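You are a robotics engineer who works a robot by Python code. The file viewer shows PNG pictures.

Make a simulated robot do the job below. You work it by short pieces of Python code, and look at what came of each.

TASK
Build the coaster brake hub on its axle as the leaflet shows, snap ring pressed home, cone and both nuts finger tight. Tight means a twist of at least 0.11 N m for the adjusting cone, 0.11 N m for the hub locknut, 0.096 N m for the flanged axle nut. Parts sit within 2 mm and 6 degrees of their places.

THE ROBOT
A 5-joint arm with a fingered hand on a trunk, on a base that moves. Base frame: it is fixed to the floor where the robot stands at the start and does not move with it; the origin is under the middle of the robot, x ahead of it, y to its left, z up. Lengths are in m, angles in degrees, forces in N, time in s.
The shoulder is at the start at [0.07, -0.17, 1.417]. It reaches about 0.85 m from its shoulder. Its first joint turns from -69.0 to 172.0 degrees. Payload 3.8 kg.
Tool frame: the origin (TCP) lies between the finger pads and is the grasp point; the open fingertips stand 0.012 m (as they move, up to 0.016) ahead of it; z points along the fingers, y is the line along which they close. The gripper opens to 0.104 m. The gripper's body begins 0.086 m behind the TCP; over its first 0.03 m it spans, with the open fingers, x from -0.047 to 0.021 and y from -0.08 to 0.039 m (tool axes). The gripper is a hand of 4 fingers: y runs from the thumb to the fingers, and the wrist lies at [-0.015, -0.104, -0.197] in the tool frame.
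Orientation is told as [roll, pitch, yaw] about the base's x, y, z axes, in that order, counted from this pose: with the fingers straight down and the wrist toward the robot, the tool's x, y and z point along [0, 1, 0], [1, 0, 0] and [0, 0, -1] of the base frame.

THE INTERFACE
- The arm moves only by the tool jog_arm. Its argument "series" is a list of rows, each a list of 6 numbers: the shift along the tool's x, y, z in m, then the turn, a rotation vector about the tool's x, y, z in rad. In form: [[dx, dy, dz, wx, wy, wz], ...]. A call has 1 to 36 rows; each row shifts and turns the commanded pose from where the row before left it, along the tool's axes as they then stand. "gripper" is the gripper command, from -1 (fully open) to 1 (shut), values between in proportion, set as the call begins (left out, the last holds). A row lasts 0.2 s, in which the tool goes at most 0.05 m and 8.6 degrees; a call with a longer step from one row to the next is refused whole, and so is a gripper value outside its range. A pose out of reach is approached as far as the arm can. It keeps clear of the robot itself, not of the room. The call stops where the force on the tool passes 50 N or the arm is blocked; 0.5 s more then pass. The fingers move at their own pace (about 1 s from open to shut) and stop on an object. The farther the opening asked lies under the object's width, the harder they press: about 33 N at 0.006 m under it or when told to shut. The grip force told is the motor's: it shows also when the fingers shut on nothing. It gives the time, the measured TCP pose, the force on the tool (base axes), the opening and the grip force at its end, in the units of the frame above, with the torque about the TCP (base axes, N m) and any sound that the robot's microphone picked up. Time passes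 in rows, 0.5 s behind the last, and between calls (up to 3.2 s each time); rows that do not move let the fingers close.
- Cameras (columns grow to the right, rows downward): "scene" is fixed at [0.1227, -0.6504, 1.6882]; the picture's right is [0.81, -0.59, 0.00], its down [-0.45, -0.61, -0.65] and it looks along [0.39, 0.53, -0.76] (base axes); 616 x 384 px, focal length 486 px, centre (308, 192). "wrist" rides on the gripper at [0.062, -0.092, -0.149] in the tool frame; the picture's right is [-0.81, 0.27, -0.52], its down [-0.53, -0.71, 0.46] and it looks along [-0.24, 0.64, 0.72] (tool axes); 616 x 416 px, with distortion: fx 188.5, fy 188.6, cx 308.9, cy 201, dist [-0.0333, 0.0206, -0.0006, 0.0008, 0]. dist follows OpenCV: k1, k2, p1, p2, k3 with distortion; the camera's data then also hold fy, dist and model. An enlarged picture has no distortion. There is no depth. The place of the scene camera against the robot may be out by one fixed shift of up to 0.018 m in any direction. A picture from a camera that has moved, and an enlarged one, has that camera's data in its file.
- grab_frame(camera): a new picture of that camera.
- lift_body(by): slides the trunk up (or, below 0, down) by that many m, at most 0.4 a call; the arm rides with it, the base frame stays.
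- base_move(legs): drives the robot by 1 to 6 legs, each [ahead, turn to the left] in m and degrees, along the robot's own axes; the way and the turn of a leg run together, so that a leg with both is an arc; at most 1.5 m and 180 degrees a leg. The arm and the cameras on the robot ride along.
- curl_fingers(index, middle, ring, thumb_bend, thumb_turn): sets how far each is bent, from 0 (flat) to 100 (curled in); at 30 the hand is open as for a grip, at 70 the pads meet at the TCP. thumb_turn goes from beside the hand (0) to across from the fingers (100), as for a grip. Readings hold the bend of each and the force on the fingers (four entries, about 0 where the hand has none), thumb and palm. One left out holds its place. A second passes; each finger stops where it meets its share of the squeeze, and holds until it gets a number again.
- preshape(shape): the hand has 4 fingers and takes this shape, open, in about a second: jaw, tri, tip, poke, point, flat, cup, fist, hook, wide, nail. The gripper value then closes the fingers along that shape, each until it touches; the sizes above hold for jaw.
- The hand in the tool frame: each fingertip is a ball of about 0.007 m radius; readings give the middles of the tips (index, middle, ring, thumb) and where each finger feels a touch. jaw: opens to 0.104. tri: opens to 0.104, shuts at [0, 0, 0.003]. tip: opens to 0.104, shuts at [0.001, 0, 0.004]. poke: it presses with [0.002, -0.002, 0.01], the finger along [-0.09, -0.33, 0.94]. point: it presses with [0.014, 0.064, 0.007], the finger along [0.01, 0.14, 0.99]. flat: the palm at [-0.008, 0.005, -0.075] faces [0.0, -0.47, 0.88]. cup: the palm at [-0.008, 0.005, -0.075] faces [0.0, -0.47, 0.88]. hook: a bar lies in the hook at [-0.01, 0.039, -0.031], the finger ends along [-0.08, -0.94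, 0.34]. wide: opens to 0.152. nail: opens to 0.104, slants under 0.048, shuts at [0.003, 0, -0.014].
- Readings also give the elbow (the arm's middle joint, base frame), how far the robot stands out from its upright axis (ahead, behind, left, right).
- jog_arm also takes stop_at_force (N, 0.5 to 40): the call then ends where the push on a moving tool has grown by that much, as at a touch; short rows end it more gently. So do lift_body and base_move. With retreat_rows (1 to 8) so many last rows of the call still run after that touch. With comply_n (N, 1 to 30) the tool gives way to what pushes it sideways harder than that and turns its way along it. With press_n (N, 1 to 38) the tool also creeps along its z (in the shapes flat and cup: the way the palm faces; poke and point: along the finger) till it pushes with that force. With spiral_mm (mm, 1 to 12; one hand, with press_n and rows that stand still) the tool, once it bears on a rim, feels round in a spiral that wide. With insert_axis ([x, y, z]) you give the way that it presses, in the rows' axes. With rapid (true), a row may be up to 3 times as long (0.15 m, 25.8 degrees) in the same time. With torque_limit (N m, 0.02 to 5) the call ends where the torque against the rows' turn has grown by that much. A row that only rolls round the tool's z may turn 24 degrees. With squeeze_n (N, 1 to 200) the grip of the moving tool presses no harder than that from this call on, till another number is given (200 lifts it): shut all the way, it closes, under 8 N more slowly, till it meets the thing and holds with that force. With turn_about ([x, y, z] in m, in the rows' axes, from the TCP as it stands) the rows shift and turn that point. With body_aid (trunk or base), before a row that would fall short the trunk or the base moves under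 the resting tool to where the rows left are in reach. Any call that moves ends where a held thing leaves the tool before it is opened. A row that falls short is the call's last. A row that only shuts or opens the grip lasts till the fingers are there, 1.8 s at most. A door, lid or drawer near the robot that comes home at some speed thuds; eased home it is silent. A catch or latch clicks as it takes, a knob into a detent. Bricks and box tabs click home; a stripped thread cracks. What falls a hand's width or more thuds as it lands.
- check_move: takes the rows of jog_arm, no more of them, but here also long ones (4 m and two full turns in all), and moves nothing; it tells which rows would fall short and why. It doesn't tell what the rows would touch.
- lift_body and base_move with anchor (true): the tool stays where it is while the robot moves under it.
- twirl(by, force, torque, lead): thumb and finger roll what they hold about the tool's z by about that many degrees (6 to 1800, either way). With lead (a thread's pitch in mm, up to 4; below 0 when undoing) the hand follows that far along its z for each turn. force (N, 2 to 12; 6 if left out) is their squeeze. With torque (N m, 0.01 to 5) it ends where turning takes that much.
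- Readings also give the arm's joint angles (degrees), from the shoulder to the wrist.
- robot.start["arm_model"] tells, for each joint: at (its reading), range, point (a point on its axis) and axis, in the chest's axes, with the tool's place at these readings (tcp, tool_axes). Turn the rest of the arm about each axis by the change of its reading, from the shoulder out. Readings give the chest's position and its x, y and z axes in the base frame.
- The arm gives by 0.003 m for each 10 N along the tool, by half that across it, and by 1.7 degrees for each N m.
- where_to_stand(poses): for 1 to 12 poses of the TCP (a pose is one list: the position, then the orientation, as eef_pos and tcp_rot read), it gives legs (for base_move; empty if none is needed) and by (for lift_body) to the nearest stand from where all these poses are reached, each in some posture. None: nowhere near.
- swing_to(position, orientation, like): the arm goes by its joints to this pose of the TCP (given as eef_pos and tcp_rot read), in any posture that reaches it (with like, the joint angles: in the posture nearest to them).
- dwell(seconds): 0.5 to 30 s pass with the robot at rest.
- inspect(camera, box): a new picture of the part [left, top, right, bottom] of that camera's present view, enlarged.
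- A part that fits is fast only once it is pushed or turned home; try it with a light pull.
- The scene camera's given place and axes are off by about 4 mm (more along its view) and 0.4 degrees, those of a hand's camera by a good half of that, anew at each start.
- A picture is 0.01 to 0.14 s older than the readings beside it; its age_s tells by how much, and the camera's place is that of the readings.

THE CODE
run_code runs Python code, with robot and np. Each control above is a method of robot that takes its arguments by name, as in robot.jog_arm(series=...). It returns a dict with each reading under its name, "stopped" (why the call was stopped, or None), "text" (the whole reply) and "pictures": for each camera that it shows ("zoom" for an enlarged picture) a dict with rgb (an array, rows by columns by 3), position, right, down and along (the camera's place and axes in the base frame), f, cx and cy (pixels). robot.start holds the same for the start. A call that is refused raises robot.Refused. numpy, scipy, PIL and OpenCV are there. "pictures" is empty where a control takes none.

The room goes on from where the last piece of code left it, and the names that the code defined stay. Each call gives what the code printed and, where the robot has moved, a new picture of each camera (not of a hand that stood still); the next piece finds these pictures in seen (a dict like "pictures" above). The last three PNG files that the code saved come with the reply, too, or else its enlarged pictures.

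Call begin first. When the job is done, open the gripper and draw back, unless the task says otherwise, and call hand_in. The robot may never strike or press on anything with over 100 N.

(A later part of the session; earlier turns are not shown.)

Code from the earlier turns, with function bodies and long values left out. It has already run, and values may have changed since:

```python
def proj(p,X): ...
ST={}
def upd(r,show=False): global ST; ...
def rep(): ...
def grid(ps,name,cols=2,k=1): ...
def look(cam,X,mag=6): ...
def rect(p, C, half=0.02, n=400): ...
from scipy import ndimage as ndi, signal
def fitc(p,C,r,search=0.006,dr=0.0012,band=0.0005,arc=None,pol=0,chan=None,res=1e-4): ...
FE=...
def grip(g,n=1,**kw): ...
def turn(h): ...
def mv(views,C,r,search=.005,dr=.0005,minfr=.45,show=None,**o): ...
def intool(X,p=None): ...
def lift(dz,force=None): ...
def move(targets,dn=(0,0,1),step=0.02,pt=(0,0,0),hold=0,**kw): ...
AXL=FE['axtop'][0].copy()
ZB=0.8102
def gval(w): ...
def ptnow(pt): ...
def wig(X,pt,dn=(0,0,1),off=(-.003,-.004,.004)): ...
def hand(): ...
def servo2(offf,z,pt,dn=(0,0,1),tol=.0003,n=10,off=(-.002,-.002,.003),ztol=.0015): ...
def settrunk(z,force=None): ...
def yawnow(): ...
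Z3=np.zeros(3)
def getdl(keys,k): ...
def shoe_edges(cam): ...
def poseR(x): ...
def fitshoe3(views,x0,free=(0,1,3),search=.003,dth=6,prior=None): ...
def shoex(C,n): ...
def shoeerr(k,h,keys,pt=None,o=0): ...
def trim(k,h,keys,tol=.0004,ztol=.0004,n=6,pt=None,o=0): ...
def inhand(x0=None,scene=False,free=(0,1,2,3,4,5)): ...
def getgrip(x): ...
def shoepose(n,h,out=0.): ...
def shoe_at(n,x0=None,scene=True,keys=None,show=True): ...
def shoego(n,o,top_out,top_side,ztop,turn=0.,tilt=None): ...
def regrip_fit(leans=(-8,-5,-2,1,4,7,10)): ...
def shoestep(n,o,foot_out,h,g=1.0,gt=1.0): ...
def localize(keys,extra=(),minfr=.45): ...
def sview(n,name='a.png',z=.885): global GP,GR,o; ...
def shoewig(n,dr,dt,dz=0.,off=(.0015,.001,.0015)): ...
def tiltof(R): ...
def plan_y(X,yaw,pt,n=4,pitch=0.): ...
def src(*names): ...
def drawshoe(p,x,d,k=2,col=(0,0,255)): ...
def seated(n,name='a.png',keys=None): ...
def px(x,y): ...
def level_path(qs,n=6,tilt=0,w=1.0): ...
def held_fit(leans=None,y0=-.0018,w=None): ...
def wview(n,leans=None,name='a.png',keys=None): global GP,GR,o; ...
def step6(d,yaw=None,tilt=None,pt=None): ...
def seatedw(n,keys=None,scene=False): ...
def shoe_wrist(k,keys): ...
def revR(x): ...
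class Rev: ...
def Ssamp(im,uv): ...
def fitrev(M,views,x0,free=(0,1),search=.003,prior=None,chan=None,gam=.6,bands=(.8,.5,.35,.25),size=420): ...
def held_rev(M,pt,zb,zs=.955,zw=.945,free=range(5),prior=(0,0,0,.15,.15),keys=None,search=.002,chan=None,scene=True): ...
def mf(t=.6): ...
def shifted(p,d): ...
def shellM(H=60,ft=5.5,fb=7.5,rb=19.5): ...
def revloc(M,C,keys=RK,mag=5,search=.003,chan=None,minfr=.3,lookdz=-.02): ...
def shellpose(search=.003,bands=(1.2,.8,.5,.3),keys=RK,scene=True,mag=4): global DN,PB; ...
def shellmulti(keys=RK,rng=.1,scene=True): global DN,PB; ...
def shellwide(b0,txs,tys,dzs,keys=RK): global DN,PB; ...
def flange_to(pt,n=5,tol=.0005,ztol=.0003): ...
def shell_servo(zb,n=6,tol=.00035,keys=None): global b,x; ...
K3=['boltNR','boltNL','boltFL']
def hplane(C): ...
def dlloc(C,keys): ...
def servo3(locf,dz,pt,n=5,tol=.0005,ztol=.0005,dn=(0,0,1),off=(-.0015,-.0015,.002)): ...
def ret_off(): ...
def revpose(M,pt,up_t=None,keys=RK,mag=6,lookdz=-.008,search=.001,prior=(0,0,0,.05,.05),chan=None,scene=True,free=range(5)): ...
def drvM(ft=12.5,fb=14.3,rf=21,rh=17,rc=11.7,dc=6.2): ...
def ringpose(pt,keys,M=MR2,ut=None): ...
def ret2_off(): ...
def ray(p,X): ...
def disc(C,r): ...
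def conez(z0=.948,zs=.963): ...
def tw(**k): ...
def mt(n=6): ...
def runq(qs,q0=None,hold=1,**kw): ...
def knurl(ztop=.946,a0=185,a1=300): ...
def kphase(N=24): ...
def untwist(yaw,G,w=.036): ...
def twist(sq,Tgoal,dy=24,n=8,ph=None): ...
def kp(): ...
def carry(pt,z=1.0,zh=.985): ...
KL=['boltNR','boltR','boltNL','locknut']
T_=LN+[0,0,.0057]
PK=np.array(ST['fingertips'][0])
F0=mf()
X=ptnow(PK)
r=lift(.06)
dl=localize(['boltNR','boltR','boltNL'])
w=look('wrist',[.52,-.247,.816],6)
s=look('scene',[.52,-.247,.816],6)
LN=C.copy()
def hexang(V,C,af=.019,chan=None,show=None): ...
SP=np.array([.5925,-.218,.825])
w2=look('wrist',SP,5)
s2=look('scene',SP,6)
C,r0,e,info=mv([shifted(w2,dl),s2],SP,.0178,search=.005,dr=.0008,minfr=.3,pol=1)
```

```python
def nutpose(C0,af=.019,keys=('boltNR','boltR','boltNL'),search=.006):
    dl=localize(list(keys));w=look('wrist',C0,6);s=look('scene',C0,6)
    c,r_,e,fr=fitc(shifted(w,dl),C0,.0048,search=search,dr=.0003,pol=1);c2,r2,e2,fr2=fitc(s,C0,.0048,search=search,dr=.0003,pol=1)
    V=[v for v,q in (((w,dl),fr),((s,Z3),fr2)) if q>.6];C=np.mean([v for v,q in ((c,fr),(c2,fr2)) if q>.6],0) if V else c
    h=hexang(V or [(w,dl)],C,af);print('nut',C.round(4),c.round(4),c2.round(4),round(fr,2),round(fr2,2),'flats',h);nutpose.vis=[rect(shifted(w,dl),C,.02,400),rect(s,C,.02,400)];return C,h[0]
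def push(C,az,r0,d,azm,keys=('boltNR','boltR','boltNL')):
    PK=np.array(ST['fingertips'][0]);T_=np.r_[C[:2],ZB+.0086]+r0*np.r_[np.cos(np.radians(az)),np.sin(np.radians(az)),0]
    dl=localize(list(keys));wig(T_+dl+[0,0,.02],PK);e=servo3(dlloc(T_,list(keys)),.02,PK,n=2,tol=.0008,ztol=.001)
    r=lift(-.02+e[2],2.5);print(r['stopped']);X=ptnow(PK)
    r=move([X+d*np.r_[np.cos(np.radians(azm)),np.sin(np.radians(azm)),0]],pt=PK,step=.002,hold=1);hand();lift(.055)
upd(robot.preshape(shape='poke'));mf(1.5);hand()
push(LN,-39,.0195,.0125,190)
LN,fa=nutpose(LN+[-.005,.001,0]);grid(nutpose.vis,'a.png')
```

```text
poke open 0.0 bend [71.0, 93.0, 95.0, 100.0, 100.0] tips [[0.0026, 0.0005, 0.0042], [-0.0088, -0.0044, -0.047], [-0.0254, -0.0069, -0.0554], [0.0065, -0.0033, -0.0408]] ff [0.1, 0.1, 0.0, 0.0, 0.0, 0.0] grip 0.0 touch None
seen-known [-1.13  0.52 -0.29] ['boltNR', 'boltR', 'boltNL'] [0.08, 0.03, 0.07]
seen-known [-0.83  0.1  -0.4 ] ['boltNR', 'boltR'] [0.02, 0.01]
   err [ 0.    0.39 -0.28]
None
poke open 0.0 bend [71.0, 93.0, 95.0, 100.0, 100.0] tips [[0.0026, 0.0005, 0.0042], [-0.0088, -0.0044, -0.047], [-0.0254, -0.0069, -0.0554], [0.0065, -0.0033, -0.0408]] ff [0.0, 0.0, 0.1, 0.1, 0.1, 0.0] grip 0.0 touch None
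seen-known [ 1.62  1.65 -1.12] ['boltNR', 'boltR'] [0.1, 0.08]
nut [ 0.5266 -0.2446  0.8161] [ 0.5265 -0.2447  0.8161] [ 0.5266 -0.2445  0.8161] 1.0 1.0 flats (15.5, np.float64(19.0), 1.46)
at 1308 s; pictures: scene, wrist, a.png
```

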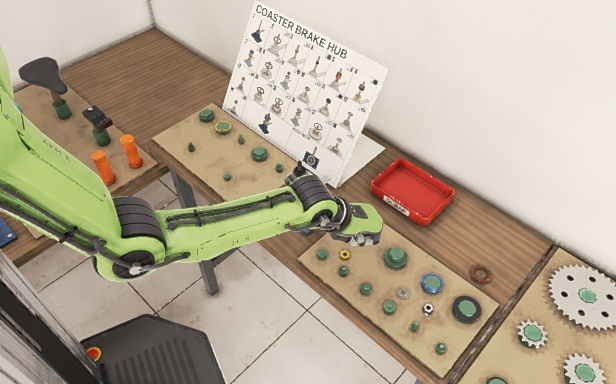

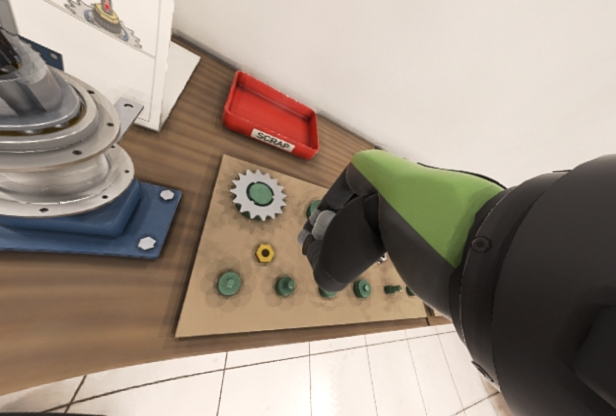

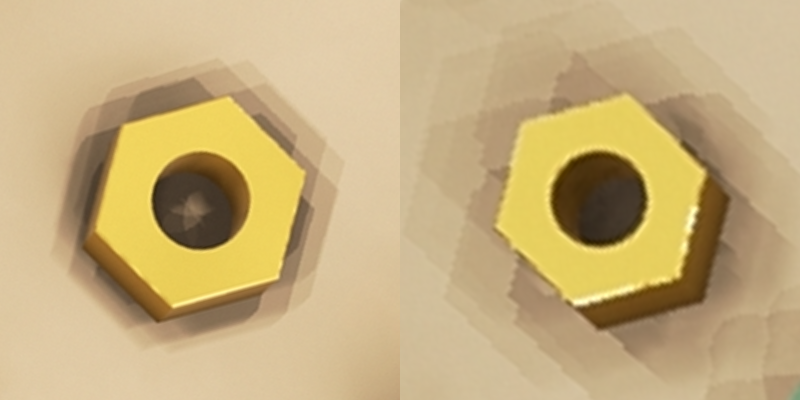

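```python
push(LN,15.5-11,.0205,.0125,196)
LN,fa=nutpose(LN+[-.007,-.001,0]);grid(nutpose.vis,'a.png')
```

```text
seen-known [ 1.82  1.79 -1.66] ['boltNR', 'boltR'] [0.03, 0.03]
seen-known [ 1.3   0.73 -2.13] ['boltNR', 'boltR'] [0.04, 0.03]
   err [-0.36 -1.87 -0.87]
seen-known [ 0.76  0.82 -2.48] ['boltNR', 'boltR'] [0.01, 0.01]
   err [-0.57  0.74  0.  ]
seen-known [ 1.58  1.49 -1.71] ['boltNR', 'boltR'] [0.04, 0.05]
   err [ 0.13  0.23 -0.33]
None
poke open 0.0 bend [71.0, 93.0, 95.0, 100.0, 100.0] tips [[0.0026, 0.0005, 0.0042], [-0.0088, -0.0044, -0.047], [-0.0254, -0.0069, -0.0554], [0.0065, -0.0033, -0.0408]] ff [0.0, 0.0, 0.0, 0.1, 0.0, 0.0] grip 0.0 touch None
seen-known [ 0.23  1.26 -1.  ] ['boltNR', 'boltR'] [0.06, 0.05]
nut [ 0.5176 -0.2464  0.8161] [ 0.5176 -0.2468  0.8161] [ 0.5177 -0.246   0.8161] 1.0 1.0 flats (9.0, np.float64(19.4), 1.36)
at 1316 s; pictures: scene, wrist, a.png
```

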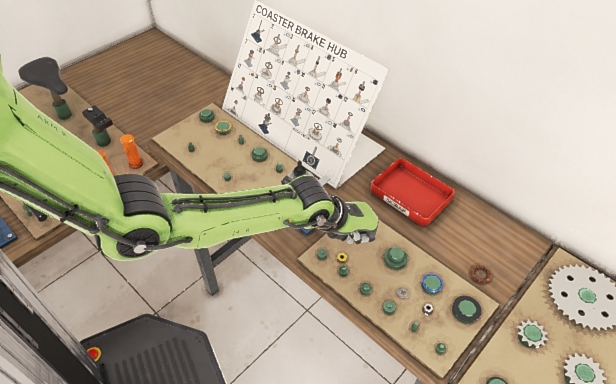

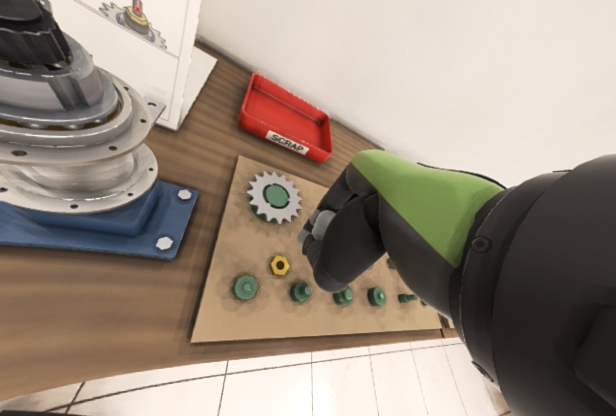

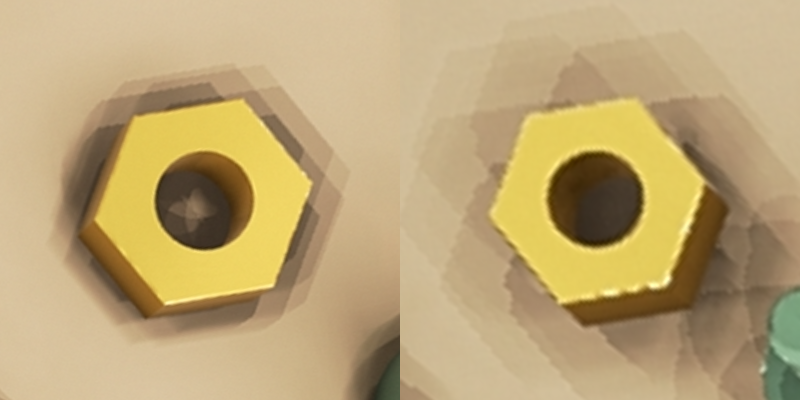

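```python
LN=np.array([.5177,-.2461,.8161]);FE['locknut']=(LN.copy(),.0048,{'pol':1})
upd(robot.preshape(shape='nail'));grip(gval(.031),2,squeeze_n=5);hand()
KL=['boltNR','boltR','locknut']
T_=np.r_[LN[:2],ZB];dl=localize(KL);PN=np.array([.002,-.0008,-.007])
wig(T_+dl+[0,0,.024],PN)
e=servo3(dlloc(T_,KL),.024,PN,n=4,tol=.0005,ztol=.001)
r=lift(-.028,2.5);print(r['stopped'],ptnow(PN));hand()
dl=localize(KL);print('nut in tool',(intool(LN+dl)*1e3).round(1))
grid([look('wrist',LN,4),look('scene',LN,6)],'a.png')
```

```text
nail open 0.0315 bend [70.0, 93.0, 95.0, 50.0, 100.0] tips [[0.0021, 0.0227, -0.0145], [-0.0088, -0.0044, -0.047], [-0.0254, -0.0069, -0.0554], [0.0019, -0.0243, -0.014]] ff [0.1, 0.1, 0.0, 0.0, 0.0, 0.1] grip 0.1 touch None
seen-known [-0.01  1.08  0.27] ['boltNR', 'boltR', 'locknut'] [0.14, 0.14, 0.08]
seen-known [ 0.03  0.52 -0.09] ['boltNR', 'boltR', 'locknut'] [0.14, 0.02, 0.13]
   err [ 0.93  0.07 -0.97]
seen-known [-0.9   0.26 -0.69] ['boltNR', 'boltR', 'locknut'] [0.08, 0.13, 0.05]
   err [-0.03 -0.4   1.2 ]
seen-known [ 1.58  1.83 -0.17] ['boltNR', 'boltR', 'locknut'] [0.12, 0.12, 0.03]
   err [-0.92  0.18  0.07]
seen-known [ 1.54  2.1  -0.3 ] ['boltNR', 'boltR', 'locknut'] [0.1, 0.07, 0.04]
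   err [-0.15  0.16 -0.7 ]
the force on the tool changed by as much as was asked; the commanded pose is now the measured one [ 0.5191 -0.2452  0.8097]
nail open 0.0315 bend [70.0, 93.0, 95.0, 50.0, 100.0] tips [[0.0015, 0.0222, -0.0141], [-0.0088, -0.0044, -0.047], [-0.0254, -0.0069, -0.0554], [0.0019, -0.0243, -0.014]] ff [1.0, 0.0, 0.0, 0.1, 0.0, 0.1] grip 0.1 touch [[0.0058, 0.0189, -0.0076], None, None, None]
seen-known [0.22 1.07 0.37] ['boltNR', 'boltR', 'locknut'] [0.08, 0.08, 0.06]
nut in tool [  1.9  -2.  -13.8]
at 1325 s; pictures: scene, wrist, a.png
```

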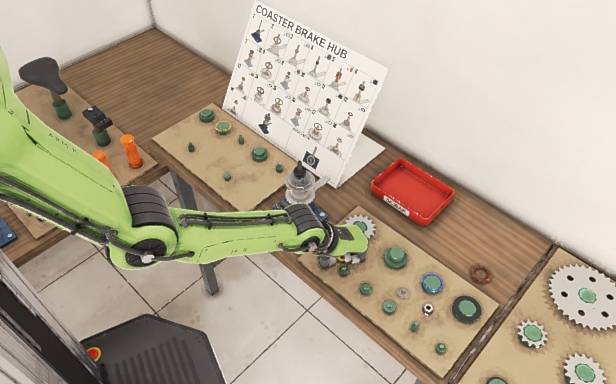

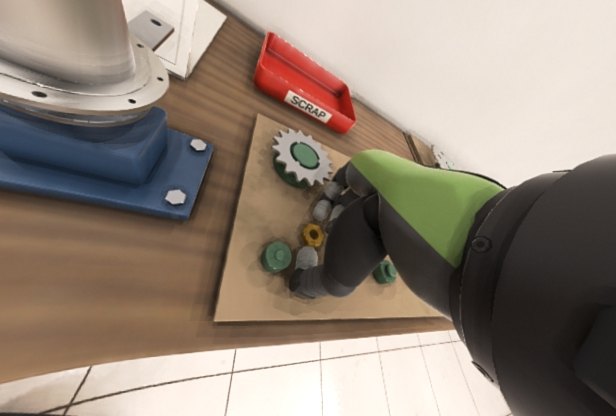

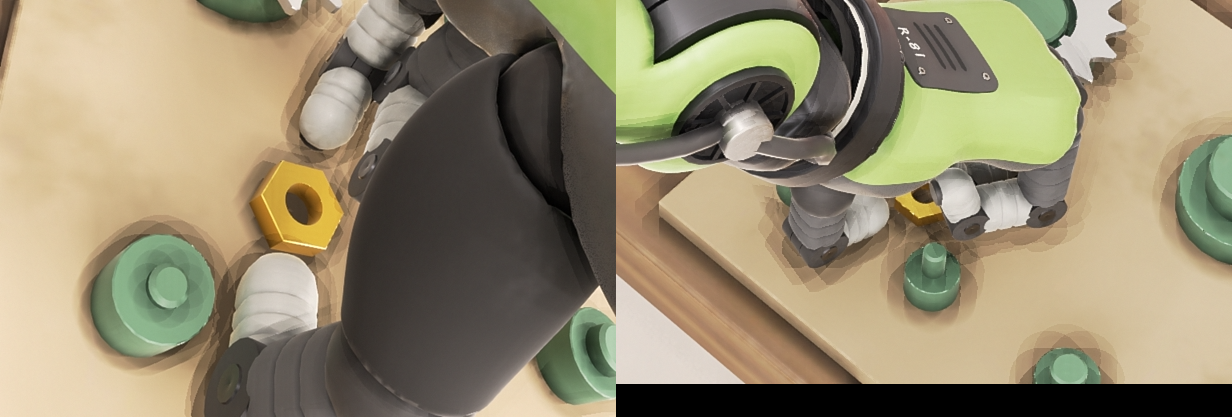

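```python
r=upd(robot.jog_arm(series=[[0]*6]*3,press_n=2));hand()
r=upd(robot.jog_arm(series=[[0]*6]*3,gripper=1,squeeze_n=6,press_n=2));hand()
C,fa=nutpose(LN,keys=('boltNR','boltR'),search=.003);print('yaw',yawnow());a=nutpose.vis
r=lift(.004);hand();r=lift(.03);hand()
grid([look('wrist',LN+[0,0,.033],6),look('scene',LN+[0,0,.033],6)]+a,'a.png')
```

```text
nail open 0.0317 bend [70.0, 93.0, 95.0, 50.0, 100.0] tips [[0.0015, 0.0222, -0.0141], [-0.0088, -0.0044, -0.047], [-0.0254, -0.0069, -0.0554], [0.0019, -0.0243, -0.014]] ff [2.5, 0.0, 0.0, 0.1, 0.0, 0.0] grip 0.0 touch [[0.0065, 0.0192, -0.0071], None, None, None]
nail open 0.0137 bend [73.0, 99.0, 100.0, 50.0, 100.0] tips [[0.0027, 0.0145, -0.0127], [-0.0085, -0.0044, -0.0564], [-0.0252, -0.0061, -0.064], [0.0032, -0.0171, -0.015]] ff [7.4, 0.1, 0.1, 0.1, 7.4, 0.0] grip 6.2 touch [[-0.0002, 0.01, -0.0089], None, None, [0.002, -0.0105, -0.0114]]
seen-known [ 0.44  2.01 -0.65] ['boltNR', 'boltR'] [0.05, 0.06]
nut [ 0.5171 -0.2469  0.8161] [ 0.5171 -0.2469  0.8161] [ 0.5168 -0.2465  0.8161] 0.8 0.47 flats (54.0, np.float64(19.4), 1.4)
yaw -9.702206254055085
nail open 0.0128 bend [73.0, 100.0, 100.0, 50.0, 100.0] tips [[0.0027, 0.0145, -0.0127], [-0.0091, -0.0028, -0.0579], [-0.0244, -0.0049, -0.0652], [0.0032, -0.0171, -0.015]] ff [5.5, 0.0, 0.0, 0.0, 5.9, 0.0] grip 5.8 touch [[0.0004, 0.0082, -0.0087], None, None, [0.0016, -0.0105, -0.0104]]
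nail open 0.0127 bend [73.0, 100.0, 100.0, 50.0, 100.0] tips [[0.0031, 0.0124, -0.0131], [-0.0091, -0.0028, -0.0579], [-0.0244, -0.0049, -0.0652], [0.0032, -0.0171, -0.015]] ff [5.5, 0.0, 0.1, 0.0, 5.9, 0.0] grip 5.6 touch [[-0.0013, 0.0083, -0.0085], None, None, [0.0005, -0.011, -0.0078]]
at 1329 s; pictures: scene, wrist, a.png
```

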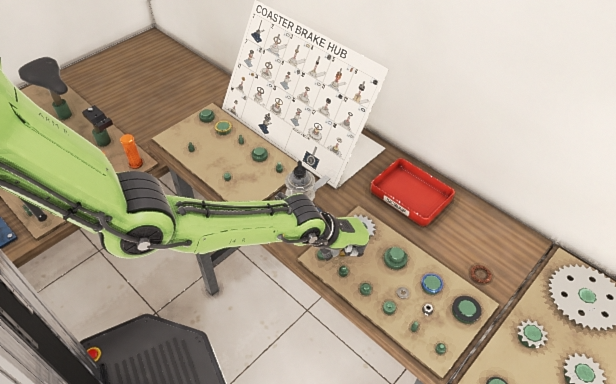

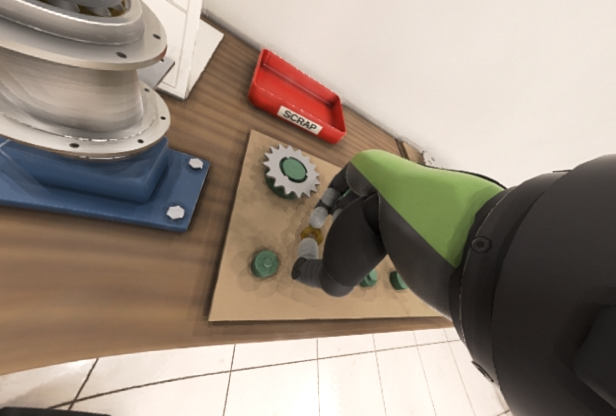

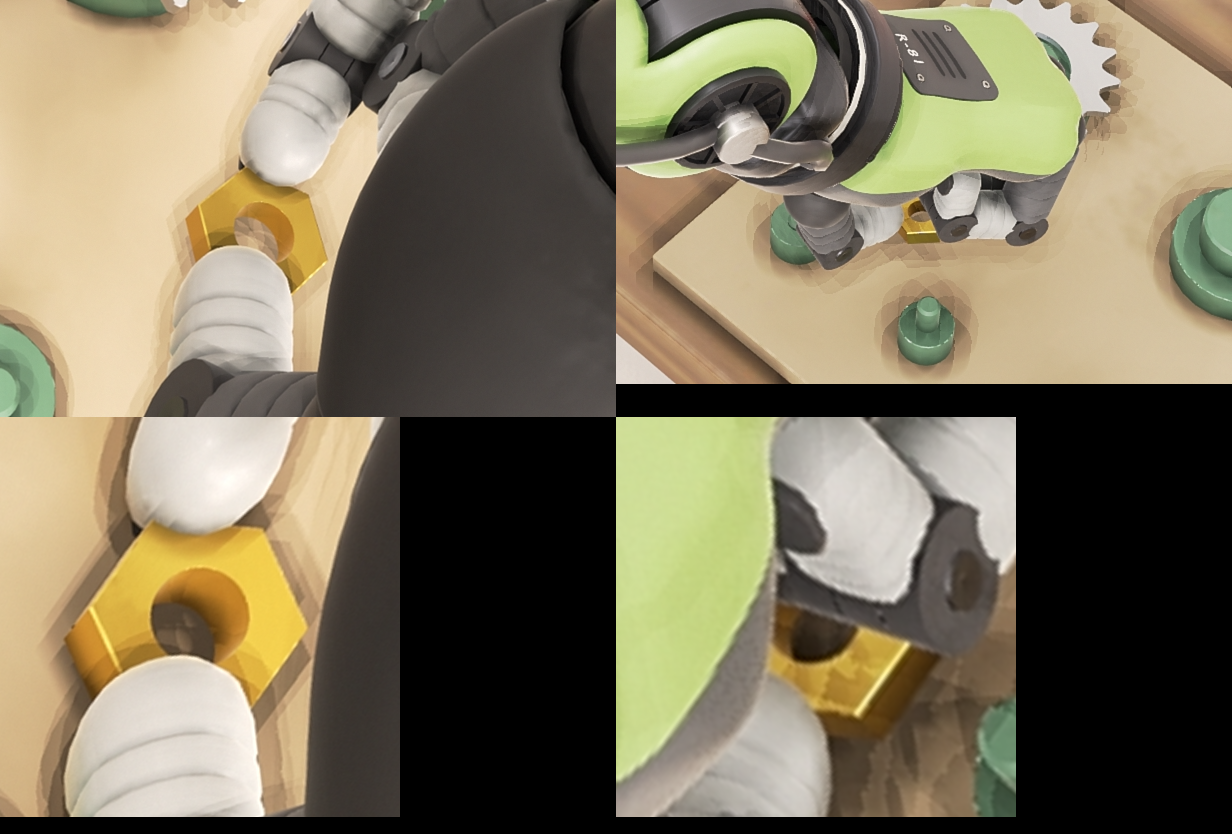

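```python
class Hex:
    def __init__(s,af,h,rb,spin=0.,rings=()): s.af,s.h,s.rb,s.spin,s.rings=af*1e-3,h*1e-3,rb*1e-3,spin,rings
    def edges(s,c):
        Pm=[];Tm=[];ID=[];A=np.radians(s.spin+60*np.arange(6));N=np.c_[np.cos(A),np.sin(A),0*A];E=np.c_[-np.sin(A),np.cos(A),0*A];L=s.af/np.sqrt(3);t=np.linspace(-.44,.44,15)*L
        vis=((c-N*s.af/2)*N).sum(1)>0
        for k in range(6):
            for z in ([0,-s.h] if vis[k] else [0]):
                Pm.append(N[k]*s.af/2+t[:,None]*E[k]+[0,0,z]);Tm.append(np.tile(E[k],(15,1)));ID+=[k]*15
            if vis[k] or vis[(k+1)%6]:
                Pm.append(N[k]*s.af/2+E[k]*L/2+np.linspace(-.85,-.15,6)[:,None]*[0,0,s.h]);Tm.append(np.tile([0,0,1.],(6,1)));ID+=[6]*6
        th=np.radians(np.arange(0,360,6.));U=np.c_[np.cos(th),np.sin(th),0*th];T=np.c_[-np.sin(th),np.cos(th),0*th]
        Pm.append(U*s.rb);Tm.append(T);ID+=[7]*len(th)
        for r_,z in s.rings:
            k=(U@(c*[1,1,0])/np.hypot(*c[:2]))>-.2;Pm.append(U[k]*r_*1e-3+[0,0,z*1e-3]);Tm.append(T[k]);ID+=[8]*k.sum()
        return np.vstack(Pm),np.vstack(Tm),np.array(ID)
MLN=Hex(19,6,4.85,spin=yawnow()+3.5)
PL=np.array([.002,-.002,-.0135])
x,pt_,ut=revpose(MLN,PL,None,keys=['boltNR','boltR'],lookdz=-.002,search=.002);v=fitrev.vis
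PL=pt_.copy();del FE['locknut']
carry(PL,1.015,.99);MLN.spin=yawnow()+3.5
f=held_rev(MLN,PL,-.006,zs=.957,zw=None,keys=K3,prior=(0,0,0,.2,.2));print(f()*1e3);PL=f.st['pt'].copy()
grid(v+f.vis,'a.png')
```

```text
seen-known [ 0.34  1.52 -0.5 ] ['boltNR', 'boltR'] [0.02, 0.02]
   fit [0.47, 0.35] at [ 0.5166 -0.2469  0.8398] tilt [-7.   0.7] in tool [  1.3  -2.4 -11.9] up [ 7.1 -0.5]
chest [ 0.0001 -0.0037  1.4509] heading 7.26 [-0.0009, -0.0, 7.5]
t 1336.5 tcp [ 0.5244 -0.0915  0.9788] [0.  0.  7.3] eef [ 0.523  -0.0907  0.9786] q [  4.5  -0.1 103.9 -71.4  -0.1] F [-0.2, 0.2, 0.1] open 0.0129 grip 6.1 
nail open 0.0129 bend [73.0, 100.0, 100.0, 50.0, 100.0] tips [[0.0031, 0.0123, -0.0129], [-0.0091, -0.0028, -0.0579], [-0.0244, -0.0049, -0.0652], [0.0027, -0.0155, -0.0153]] ff [5.5, 0.0, 0.1, 0.1, 5.5, 0.0] grip 6.1 touch [[0.0003, 0.0082, -0.0085], None, None, [-0.0001, -0.0108, -0.0099]]
seen-known [ 1.75 -0.27 -0.09] ['boltNR', 'boltNL', 'boltFL'] [0.17, 0.13, 0.05]
    [np.float64(-4.63), 9.1] fit [0.47, 0.62] in tool [  1.2  -1.9 -11.6] tilt [-13.3  -0.4] top z 0.9905 bottom z 0.9847 [-0.6394 -0.8673  0.    ]
at 1336 s; pictures: scene, wrist, a.png
```

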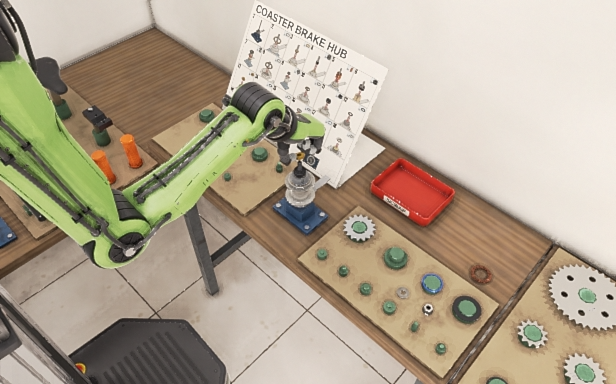

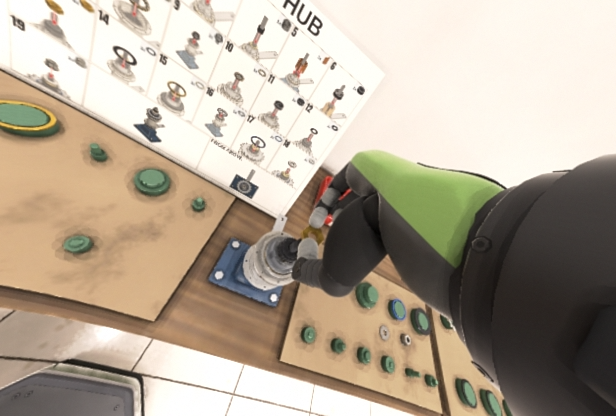

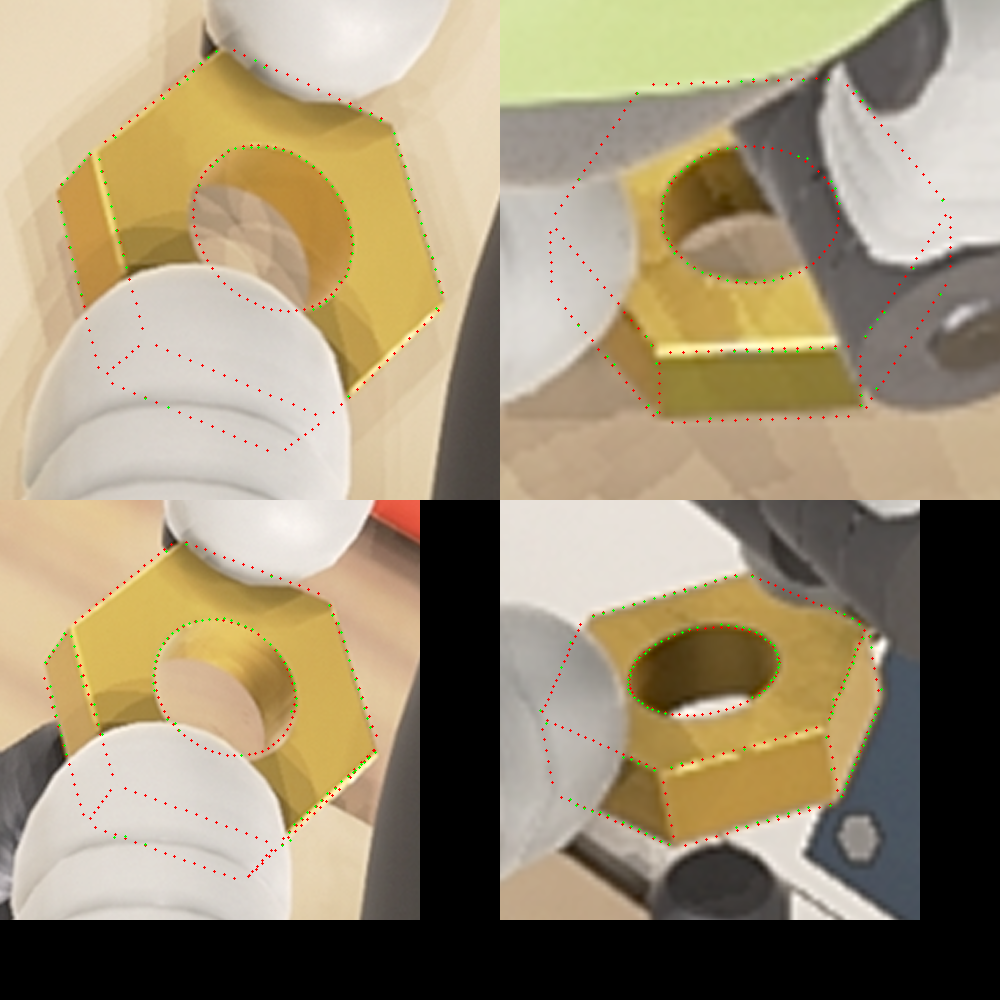

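```python
def f2():
    MLN.spin=yawnow()+3.5;return f()
print(f2()*1e3);dn=-f.st['tl'];print(dn);dn=np.array([dn[0],dn[1]*.5,dn[2]]);dn/=np.linalg.norm(dn)
move([ptnow(PL)],dn,pt=PL,hold=1);rep();print(f2()*1e3);print(f2()*1e3,-f.st['tl'])
grid(f.vis,'a.png')
```

```text
seen-known [ 1.76 -0.27 -0.1 ] ['boltNR', 'boltNL', 'boltFL'] [0.17, 0.14, 0.04]
    [np.float64(0.33), 9.7] fit [0.47, 0.6] in tool [  1.3  -2.1 -11.8] tilt [-13.7  -0.3] top z 0.9908 bottom z 0.9849 [-0.9506 -0.8395  0.    ]
[-0.2359 -0.0242  0.9715]
t 1337.8 tcp [ 0.5238 -0.0903  0.9786] [ 13.7  -0.4 -11.7] eef [ 0.5225 -0.0896  0.9781] q [  1.5   1.3 105.3 -67.3  23.9] F [-0.4, -0.1, -0.4] open 0.0134 grip 6.1 
seen-known [ 1.24 -0.41 -0.78] ['boltNR', 'boltNL', 'boltFL'] [0.05, 0.09, 0.08]
    [np.float64(0.33), 9.7] fit [0.49, 0.32] in tool [  1.3  -2.7 -11.9] tilt [ 0.1 -2.1] top z 0.9912 bottom z 0.9852 [-1.6396 -0.0726  0.    ]
seen-known [ 1.26 -0.42 -0.88] ['boltNR', 'boltNL', 'boltFL'] [0.04, 0.08, 0.08]
    [np.float64(0.33), 9.7] fit [0.46, 0.32] in tool [  1.2  -2.6 -11.9] tilt [ 0.1 -2.4] top z 0.9913 bottom z 0.9853 [-1.602 -0.124  0.   ] [-0.2275  0.0335  0.9732]
at 1338 s; pictures: scene, wrist, a.png
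```

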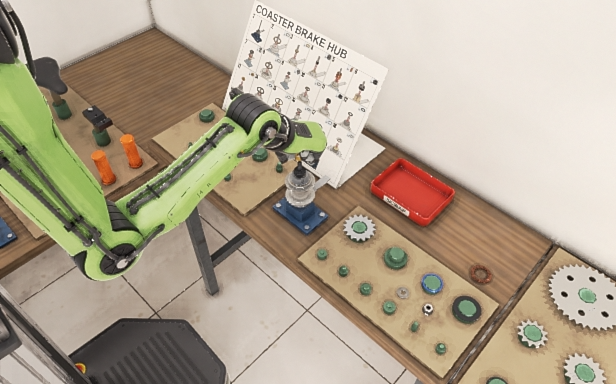

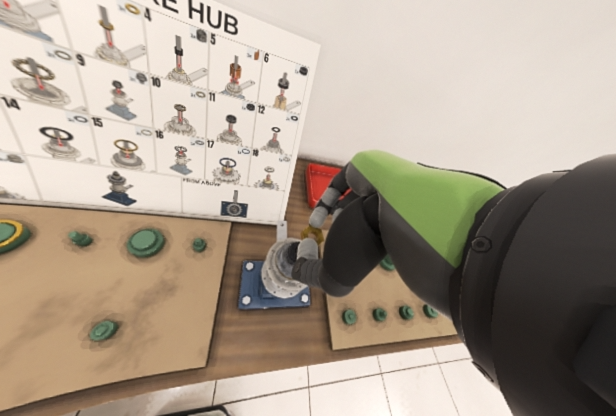

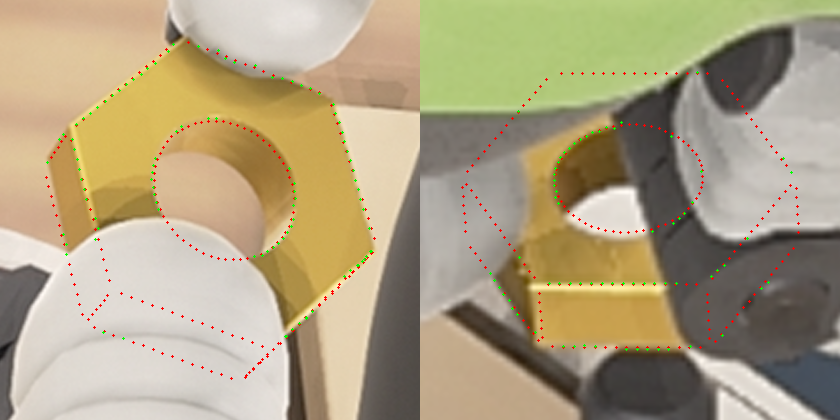

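```python
PL=f.st['pt'].copy();tl=f.st['tl'].copy()
f=held_rev(MLN,PL,-.006,zs=None,zw=None,keys=K3,prior=(0,0,0,.2,.2));f.st['tl']=tl
dn=np.array([-.232,.005,.9727]);dn/=np.linalg.norm(dn)
o=servo2(f2,.981,PL,dn=dn,tol=.0003,n=8)
F0=mf(.6)
r=lift(-.012,2.5);print(r['stopped']);hand();print(f2()*1e3,mf(.6)-F0)
grid(f.vis+[f.V[0][0],f.V[1][0]],'a.png')
```

```text
seen-known [ 1.26 -0.41 -0.88] ['boltNR', 'boltNL', 'boltFL'] [0.05, 0.08, 0.08]
    [] fit [0.5, 0.32] in tool [  1.1  -2.4 -11.8] tilt [ 0.1 -1.9] top z 0.9911 bottom z 0.9851   off [-1.4  -0.24] z 0.9904
seen-known [ 1.61  0.32 -0.4 ] ['boltNR', 'boltNL', 'boltFL'] [0.08, 0.11, 0.08]
    [] fit [0.51, 0.37] in tool [  1.1  -2.3 -11.8] tilt [-0.2  0.2] top z 0.9813 bottom z 0.9753   off [-0.64  0.58] z 0.981
seen-known [ 1.07 -0.32 -0.62] ['boltNR', 'boltNL', 'boltFL'] [0.13, 0.1, 0.15]
    [] fit [0.56, 0.42] in tool [  1.1  -2.5 -11.8] tilt [-0.5 -0.6] top z 0.9814 bottom z 0.9754   off [0.49 0.12] z 0.9809
seen-known [ 1.07 -0.53 -0.9 ] ['boltNR', 'boltNL', 'boltFL'] [0.13, 0.13, 0.09]
    [] fit [0.54, 0.42] in tool [  1.1  -2.5 -11.6] tilt [-1.  -1.7] top z 0.9809 bottom z 0.975   off [-0.02 -0.24] z 0.9803
None
nail open 0.013 bend [73.0, 100.0, 100.0, 50.0, 100.0] tips [[0.0034, 0.0137, -0.0129], [-0.0087, -0.0026, -0.0574], [-0.0257, -0.004, -0.0663], [0.0029, -0.0159, -0.0146]] ff [5.3, 0.1, 0.1, 0.0, 5.8, 0.1] grip 6.0 touch [[0.0003, 0.0083, -0.0081], None, None, [0.0011, -0.0115, -0.0085]]
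seen-known [ 0.56  0.4  -0.98] ['boltNR', 'boltNL', 'boltFL'] [0.15, 0.09, 0.09]
    [] fit [0.46, 0.35] in tool [  1.   -2.1 -11.3] tilt [-1.6 -1.1] top z 0.9693 bottom z 0.9633 [ 0.217  -0.6248 -0.    ] [-0.2   0.56 -0.14]
at 1343 s; pictures: scene, wrist, a.png
```

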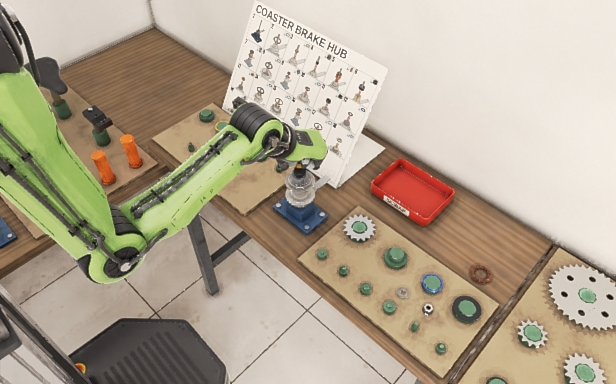

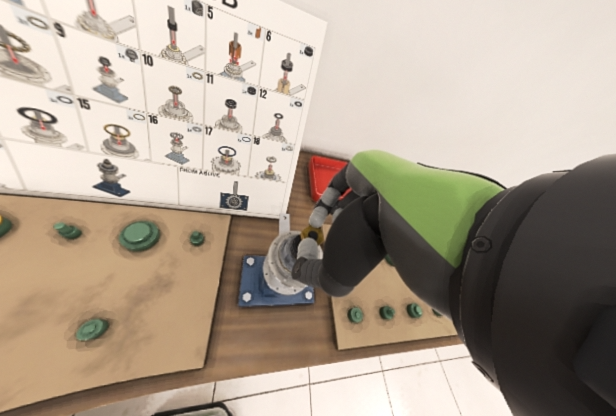

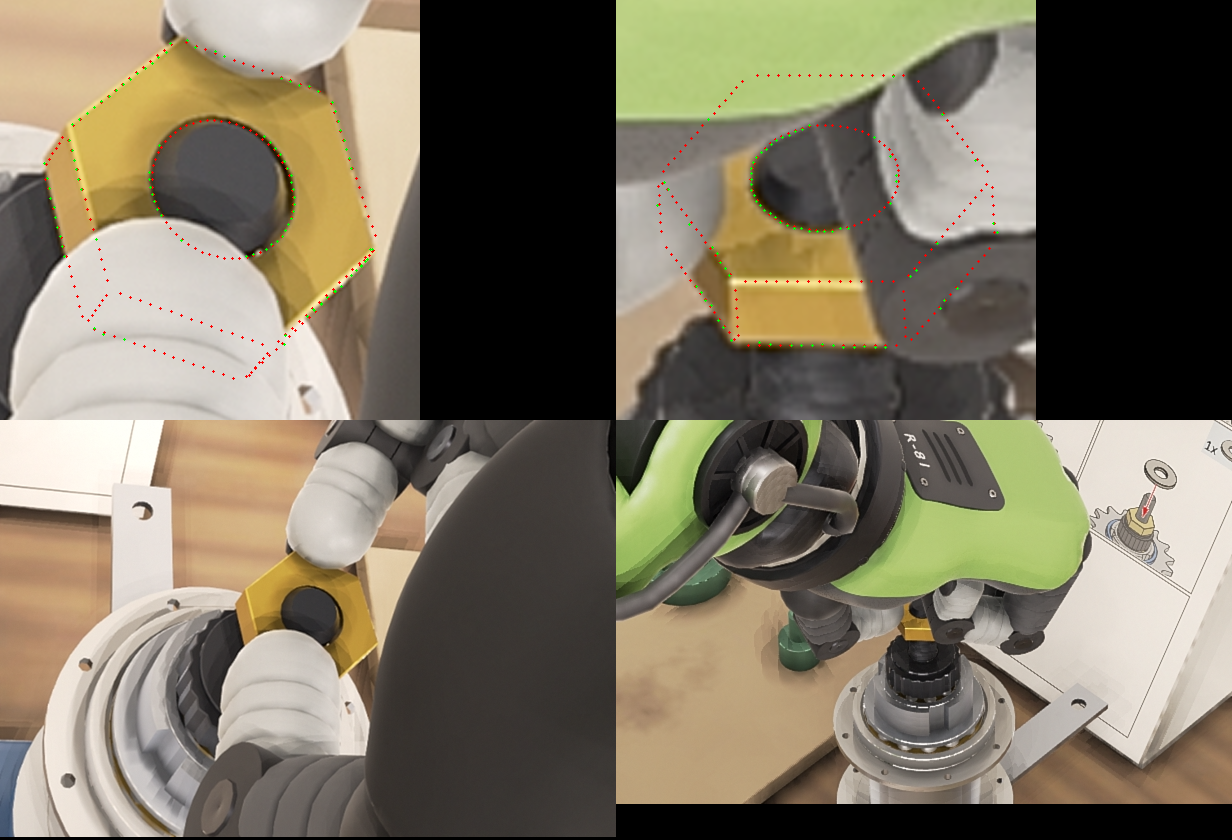

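```python
r=lift(-.018,2.5);print(r['stopped']);hand();print(f2()*1e3,mf(.6)-F0)
grid(f.vis+[f.V[0][0],f.V[1][0]],'a.png')
```

```text
the force on the tool changed by as much as was asked; the commanded pose is now the measured one
nail open 0.0128 bend [73.0, 100.0, 100.0, 50.0, 100.0] tips [[0.0034, 0.0137, -0.0129], [-0.0087, -0.0026, -0.0574], [-0.0257, -0.004, -0.0663], [0.0029, -0.0159, -0.0146]] ff [6.0, 0.1, 0.0, 0.0, 6.7, 0.0] grip 6.0 touch [[-0.0002, 0.0079, -0.008], None, None, [0.0007, -0.0112, -0.0076]]
seen-known [0.76 0.25 0.07] ['boltNR', 'boltNL', 'boltFL'] [0.15, 0.08, 0.08]
    [] fit [0.42, 0.34] in tool [  1.4  -1.9 -10.7] tilt [-0.9  3.9] top z 0.9573 bottom z 0.9514 [-0.1665 -0.1302 -0.    ] [ 0.14  0.57 -0.14]
at 1345 s; pictures: scene, wrist, a.png
```

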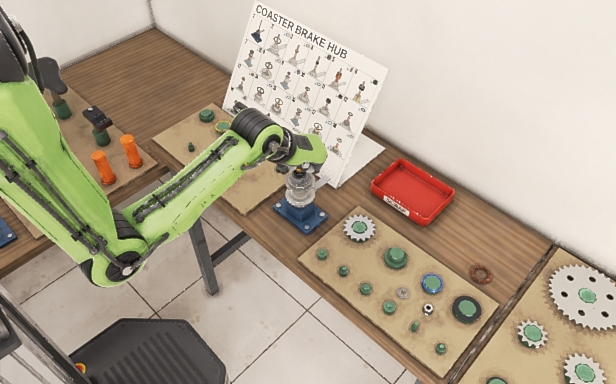

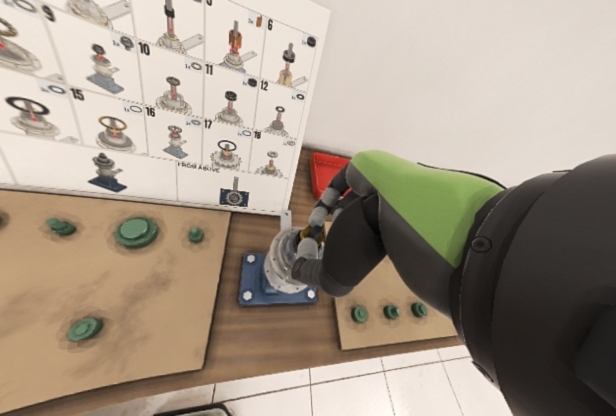

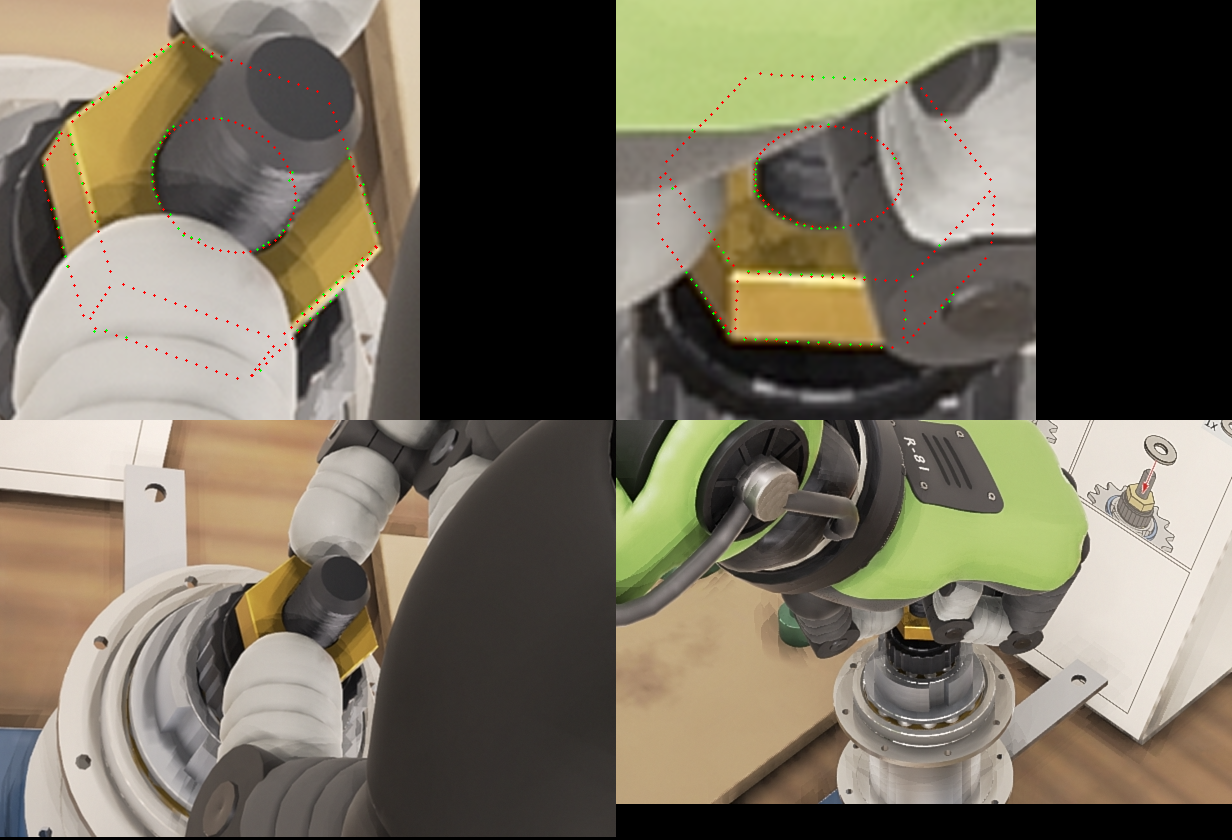

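```python
def nutz(M,z0,spins=None):
    dl=localize(K3);C=np.r_[AXL[:2],z0];V=[(look('wrist',C-[0,0,.003],6),dl),(look('scene',C-[0,0,.003]),Z3)];b=[]
    for dz in (-.001,0,.001):
        M.spin=hexang(V,C+[0,0,dz],M.af)[0]
        x=fitrev(M,V,np.r_[C+[0,0,dz],0,0],free=range(5),search=.0003,prior=(.5,.5,0,.3,.3),bands=(1.2,.8,.5,.3));b.append((sum(fitrev.fr),x,fitrev.fr,fitrev.vis,M.spin))
    _,x,fr,nutz.vis,M.spin=max(b,key=lambda v:v[0]);nutz.V=V
    print('   nut',fr,'off',((x[:2]-AXL[:2])*1e3).round(2),'top',round(x[2],4),'tilt',np.degrees(x[3:]).round(1),'flats',M.spin,'in tool',(intool(x[:3]+dl)*1e3).round(1));return x
grip(gval(.03),2)
PT_=np.array([.002,-.001,-.0135])
move([ptnow(PL)+[0,0,.001]],pt=PT_,hold=1);x=nutz(MLN,.9575)
e=servo3(dlloc(np.r_[AXL[:2],x[2]],K3),0,PT_,n=3,tol=.0006,ztol=.0008,off=(-.001,-.001,.002));x=nutz(MLN,x[2]);hand()
r=tw(by=180,force=5);x=nutz(MLN,x[2]-.0006);hand()
grid(nutz.vis+[v[0] for v in nutz.V],'a.png')
```

```text
seen-known [ 0.24 -0.44 -0.25] ['boltNR', 'boltNL', 'boltFL'] [0.24, 0.15, 0.13]
   nut [0.66, 0.59] off [0.28 0.02] top 0.9575 tilt [0. 2.] flats 50.0 in tool [  2.5  -0.7 -10.7]
seen-known [ 0.23 -0.45 -0.24] ['boltNR', 'boltNL', 'boltFL'] [0.24, 0.15, 0.13]
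   err [-0.02  0.55 -2.81]
seen-known [ 0.09  0.61 -0.41] ['boltNR', 'boltNL', 'boltFL'] [0.15, 0.1, 0.06]
   err [-0.12 -0.16  0.14]
seen-known [ 0.1   0.62 -0.42] ['boltNR', 'boltNL', 'boltFL'] [0.15, 0.09, 0.06]
   nut [0.66, 0.59] off [ 0.14 -0.14] top 0.9578 tilt [-0.1  1.9] flats 50.0 in tool [  1.7  -1.  -13.9]
nail open 0.0297 bend [71.0, 93.0, 95.0, 50.0, 100.0] tips [[0.0026, 0.0222, -0.0146], [-0.0086, -0.0038, -0.0475], [-0.0249, -0.0064, -0.0557], [0.0026, -0.0233, -0.0139]] ff [0.0, 0.0, 0.0, 0.0, 0.0, 0.0] grip 0.1 touch None
twirl {'by': 180, 'force': 5} -> fingers rolled: 177.0 | strokes: 7 | stopped None F [-0.2, 0.5, 0.3] T [0.01, -0.02, 0.02] t 1366.0
seen-known [ 0.52 -0.02 -0.4 ] ['boltNR', 'boltNL', 'boltFL'] [0.09, 0.11, 0.05]
   nut [0.67, 0.46] off [ 0.13 -0.02] top 0.9571 tilt [-0.6  1.7] flats 31.5 in tool [  1.7  -0.7 -13.2]
nail open 0.0252 bend [71.0, 92.0, 94.0, 50.0, 100.0] tips [[0.0082, 0.0204, -0.0122], [-0.0085, -0.0031, -0.0454], [-0.0255, -0.0052, -0.0543], [-0.0019, -0.019, -0.0147]] ff [0.1, 0.1, 0.1, 0.0, 0.0, 0.0] grip 0.0 touch None
at 1366 s; pictures: scene, wrist, a.png
```

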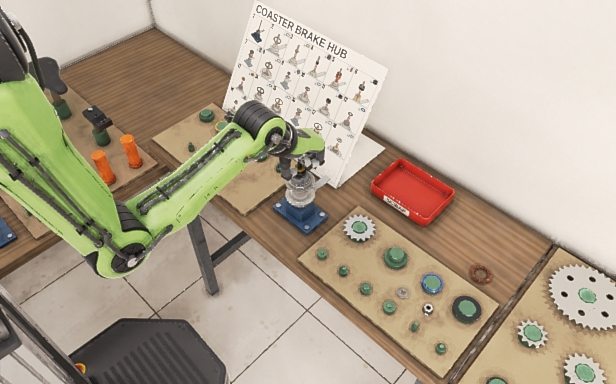

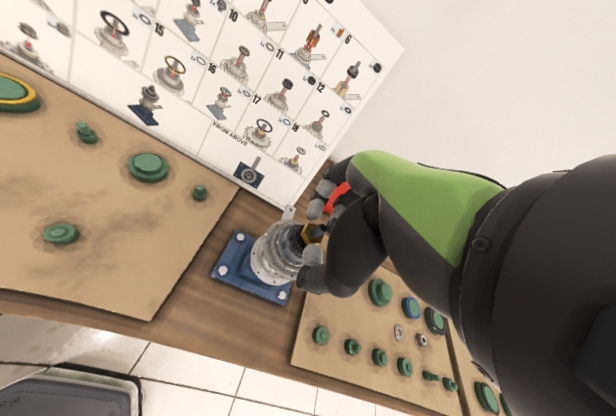

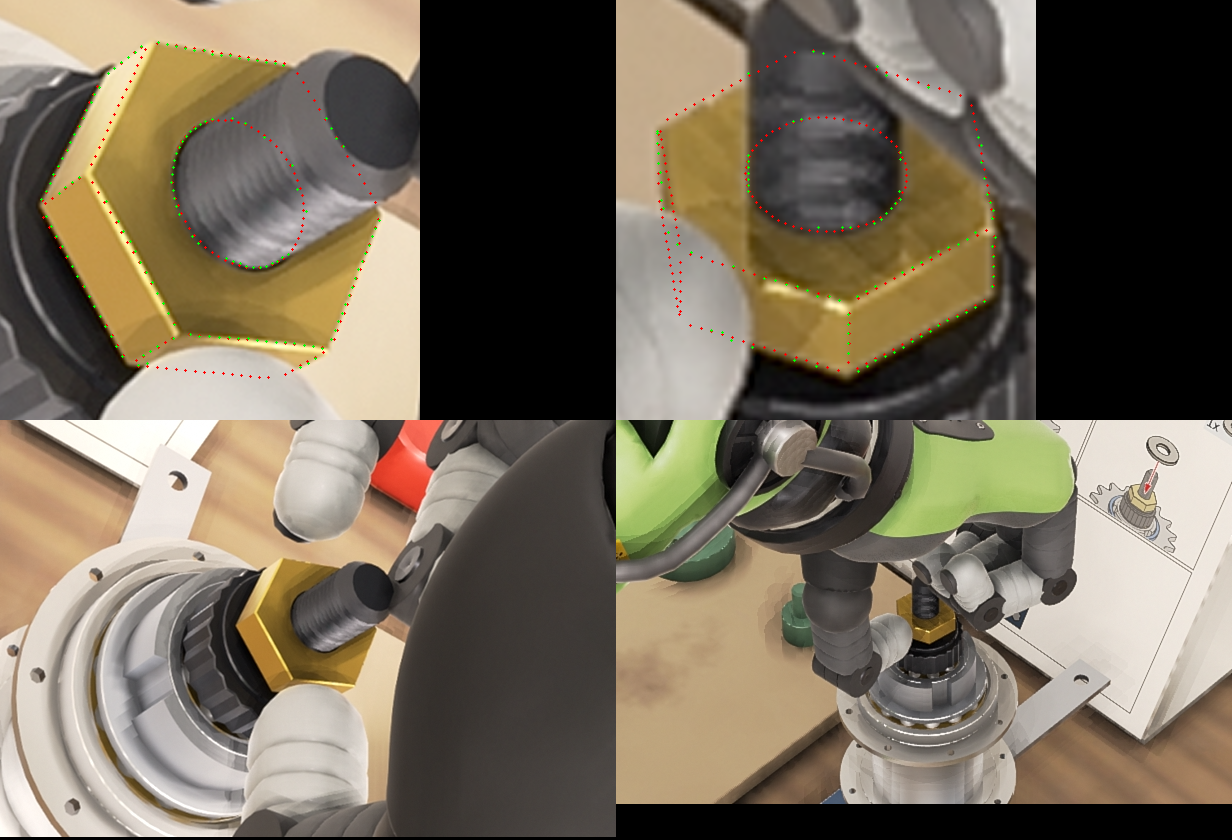

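```python
for i in range(3):
    r=tw(by=280,force=5);x=nutz(MLN,x[2]-.001)
    if r['stopped']: break
    d=intool(x[:3]+nutz.V[0][1])[2]+.0125
    if d>.0007: print(lift(-d,2.5)['stopped'])
hand();grid(nutz.vis+[v[0] for v in nutz.V],'a.png')
```

```text
twirl {'by': 280, 'force': 5} -> fingers rolled: 279.0 | strokes: 10 | stopped None F [0.5, -0.5, -0.3] T [-0.01, 0.04, 0.01] t 1388.4
seen-known [ 0.18  0.61 -0.52] ['boltNR', 'boltNL', 'boltFL'] [0.16, 0.1, 0.08]
   nut [0.68, 0.48] off [ 0.18 -0.13] top 0.956 tilt [-0.2  2. ] flats 29.0 in tool [  1.5  -0.9 -12.5]
twirl {'by': 280, 'force': 5} -> fingers rolled: 278.0 | strokes: 8 | stopped None F [-1.1, -0.5, -0.6] T [0.03, 0.01, 0.01] t 1407.1
seen-known [ 0.14 -0.38 -0.75] ['boltNR', 'boltNL', 'boltFL'] [0.21, 0.09, 0.12]
   nut [0.61, 0.47] off [0.36 0.05] top 0.9549 tilt [-0.   2.7] flats 6.0 in tool [  1.8  -0.8 -11.1]
None
twirl {'by': 280, 'force': 5} -> fingers rolled: 279.0 | strokes: 8 | stopped None F [0.0, -0.2, -0.8] T [-0.01, 0.0, -0.01] t 1426.7
seen-known [0.96 0.11 0.16] ['boltNR', 'boltNL', 'boltFL'] [0.09, 0.12, 0.06]
   nut [0.55, 0.54] off [ 0.16 -0.12] top 0.9538 tilt [-1.5  2.1] flats 22.0 in tool [  1.9  -0.7 -11.7]
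None
nail open 0.0243 bend [71.0, 93.0, 95.0, 50.0, 100.0] tips [[0.0018, 0.0192, -0.0135], [-0.0098, -0.0038, -0.047], [-0.0248, -0.0067, -0.0551], [0.002, -0.0205, -0.015]] ff [0.1, 0.7, 0.0, 0.1, 0.0, 0.0] grip 0.1 touch [None, [-0.0026, 0.0005, -0.0281], None, None]
at 1427 s; pictures: scene, wrist, a.png
```

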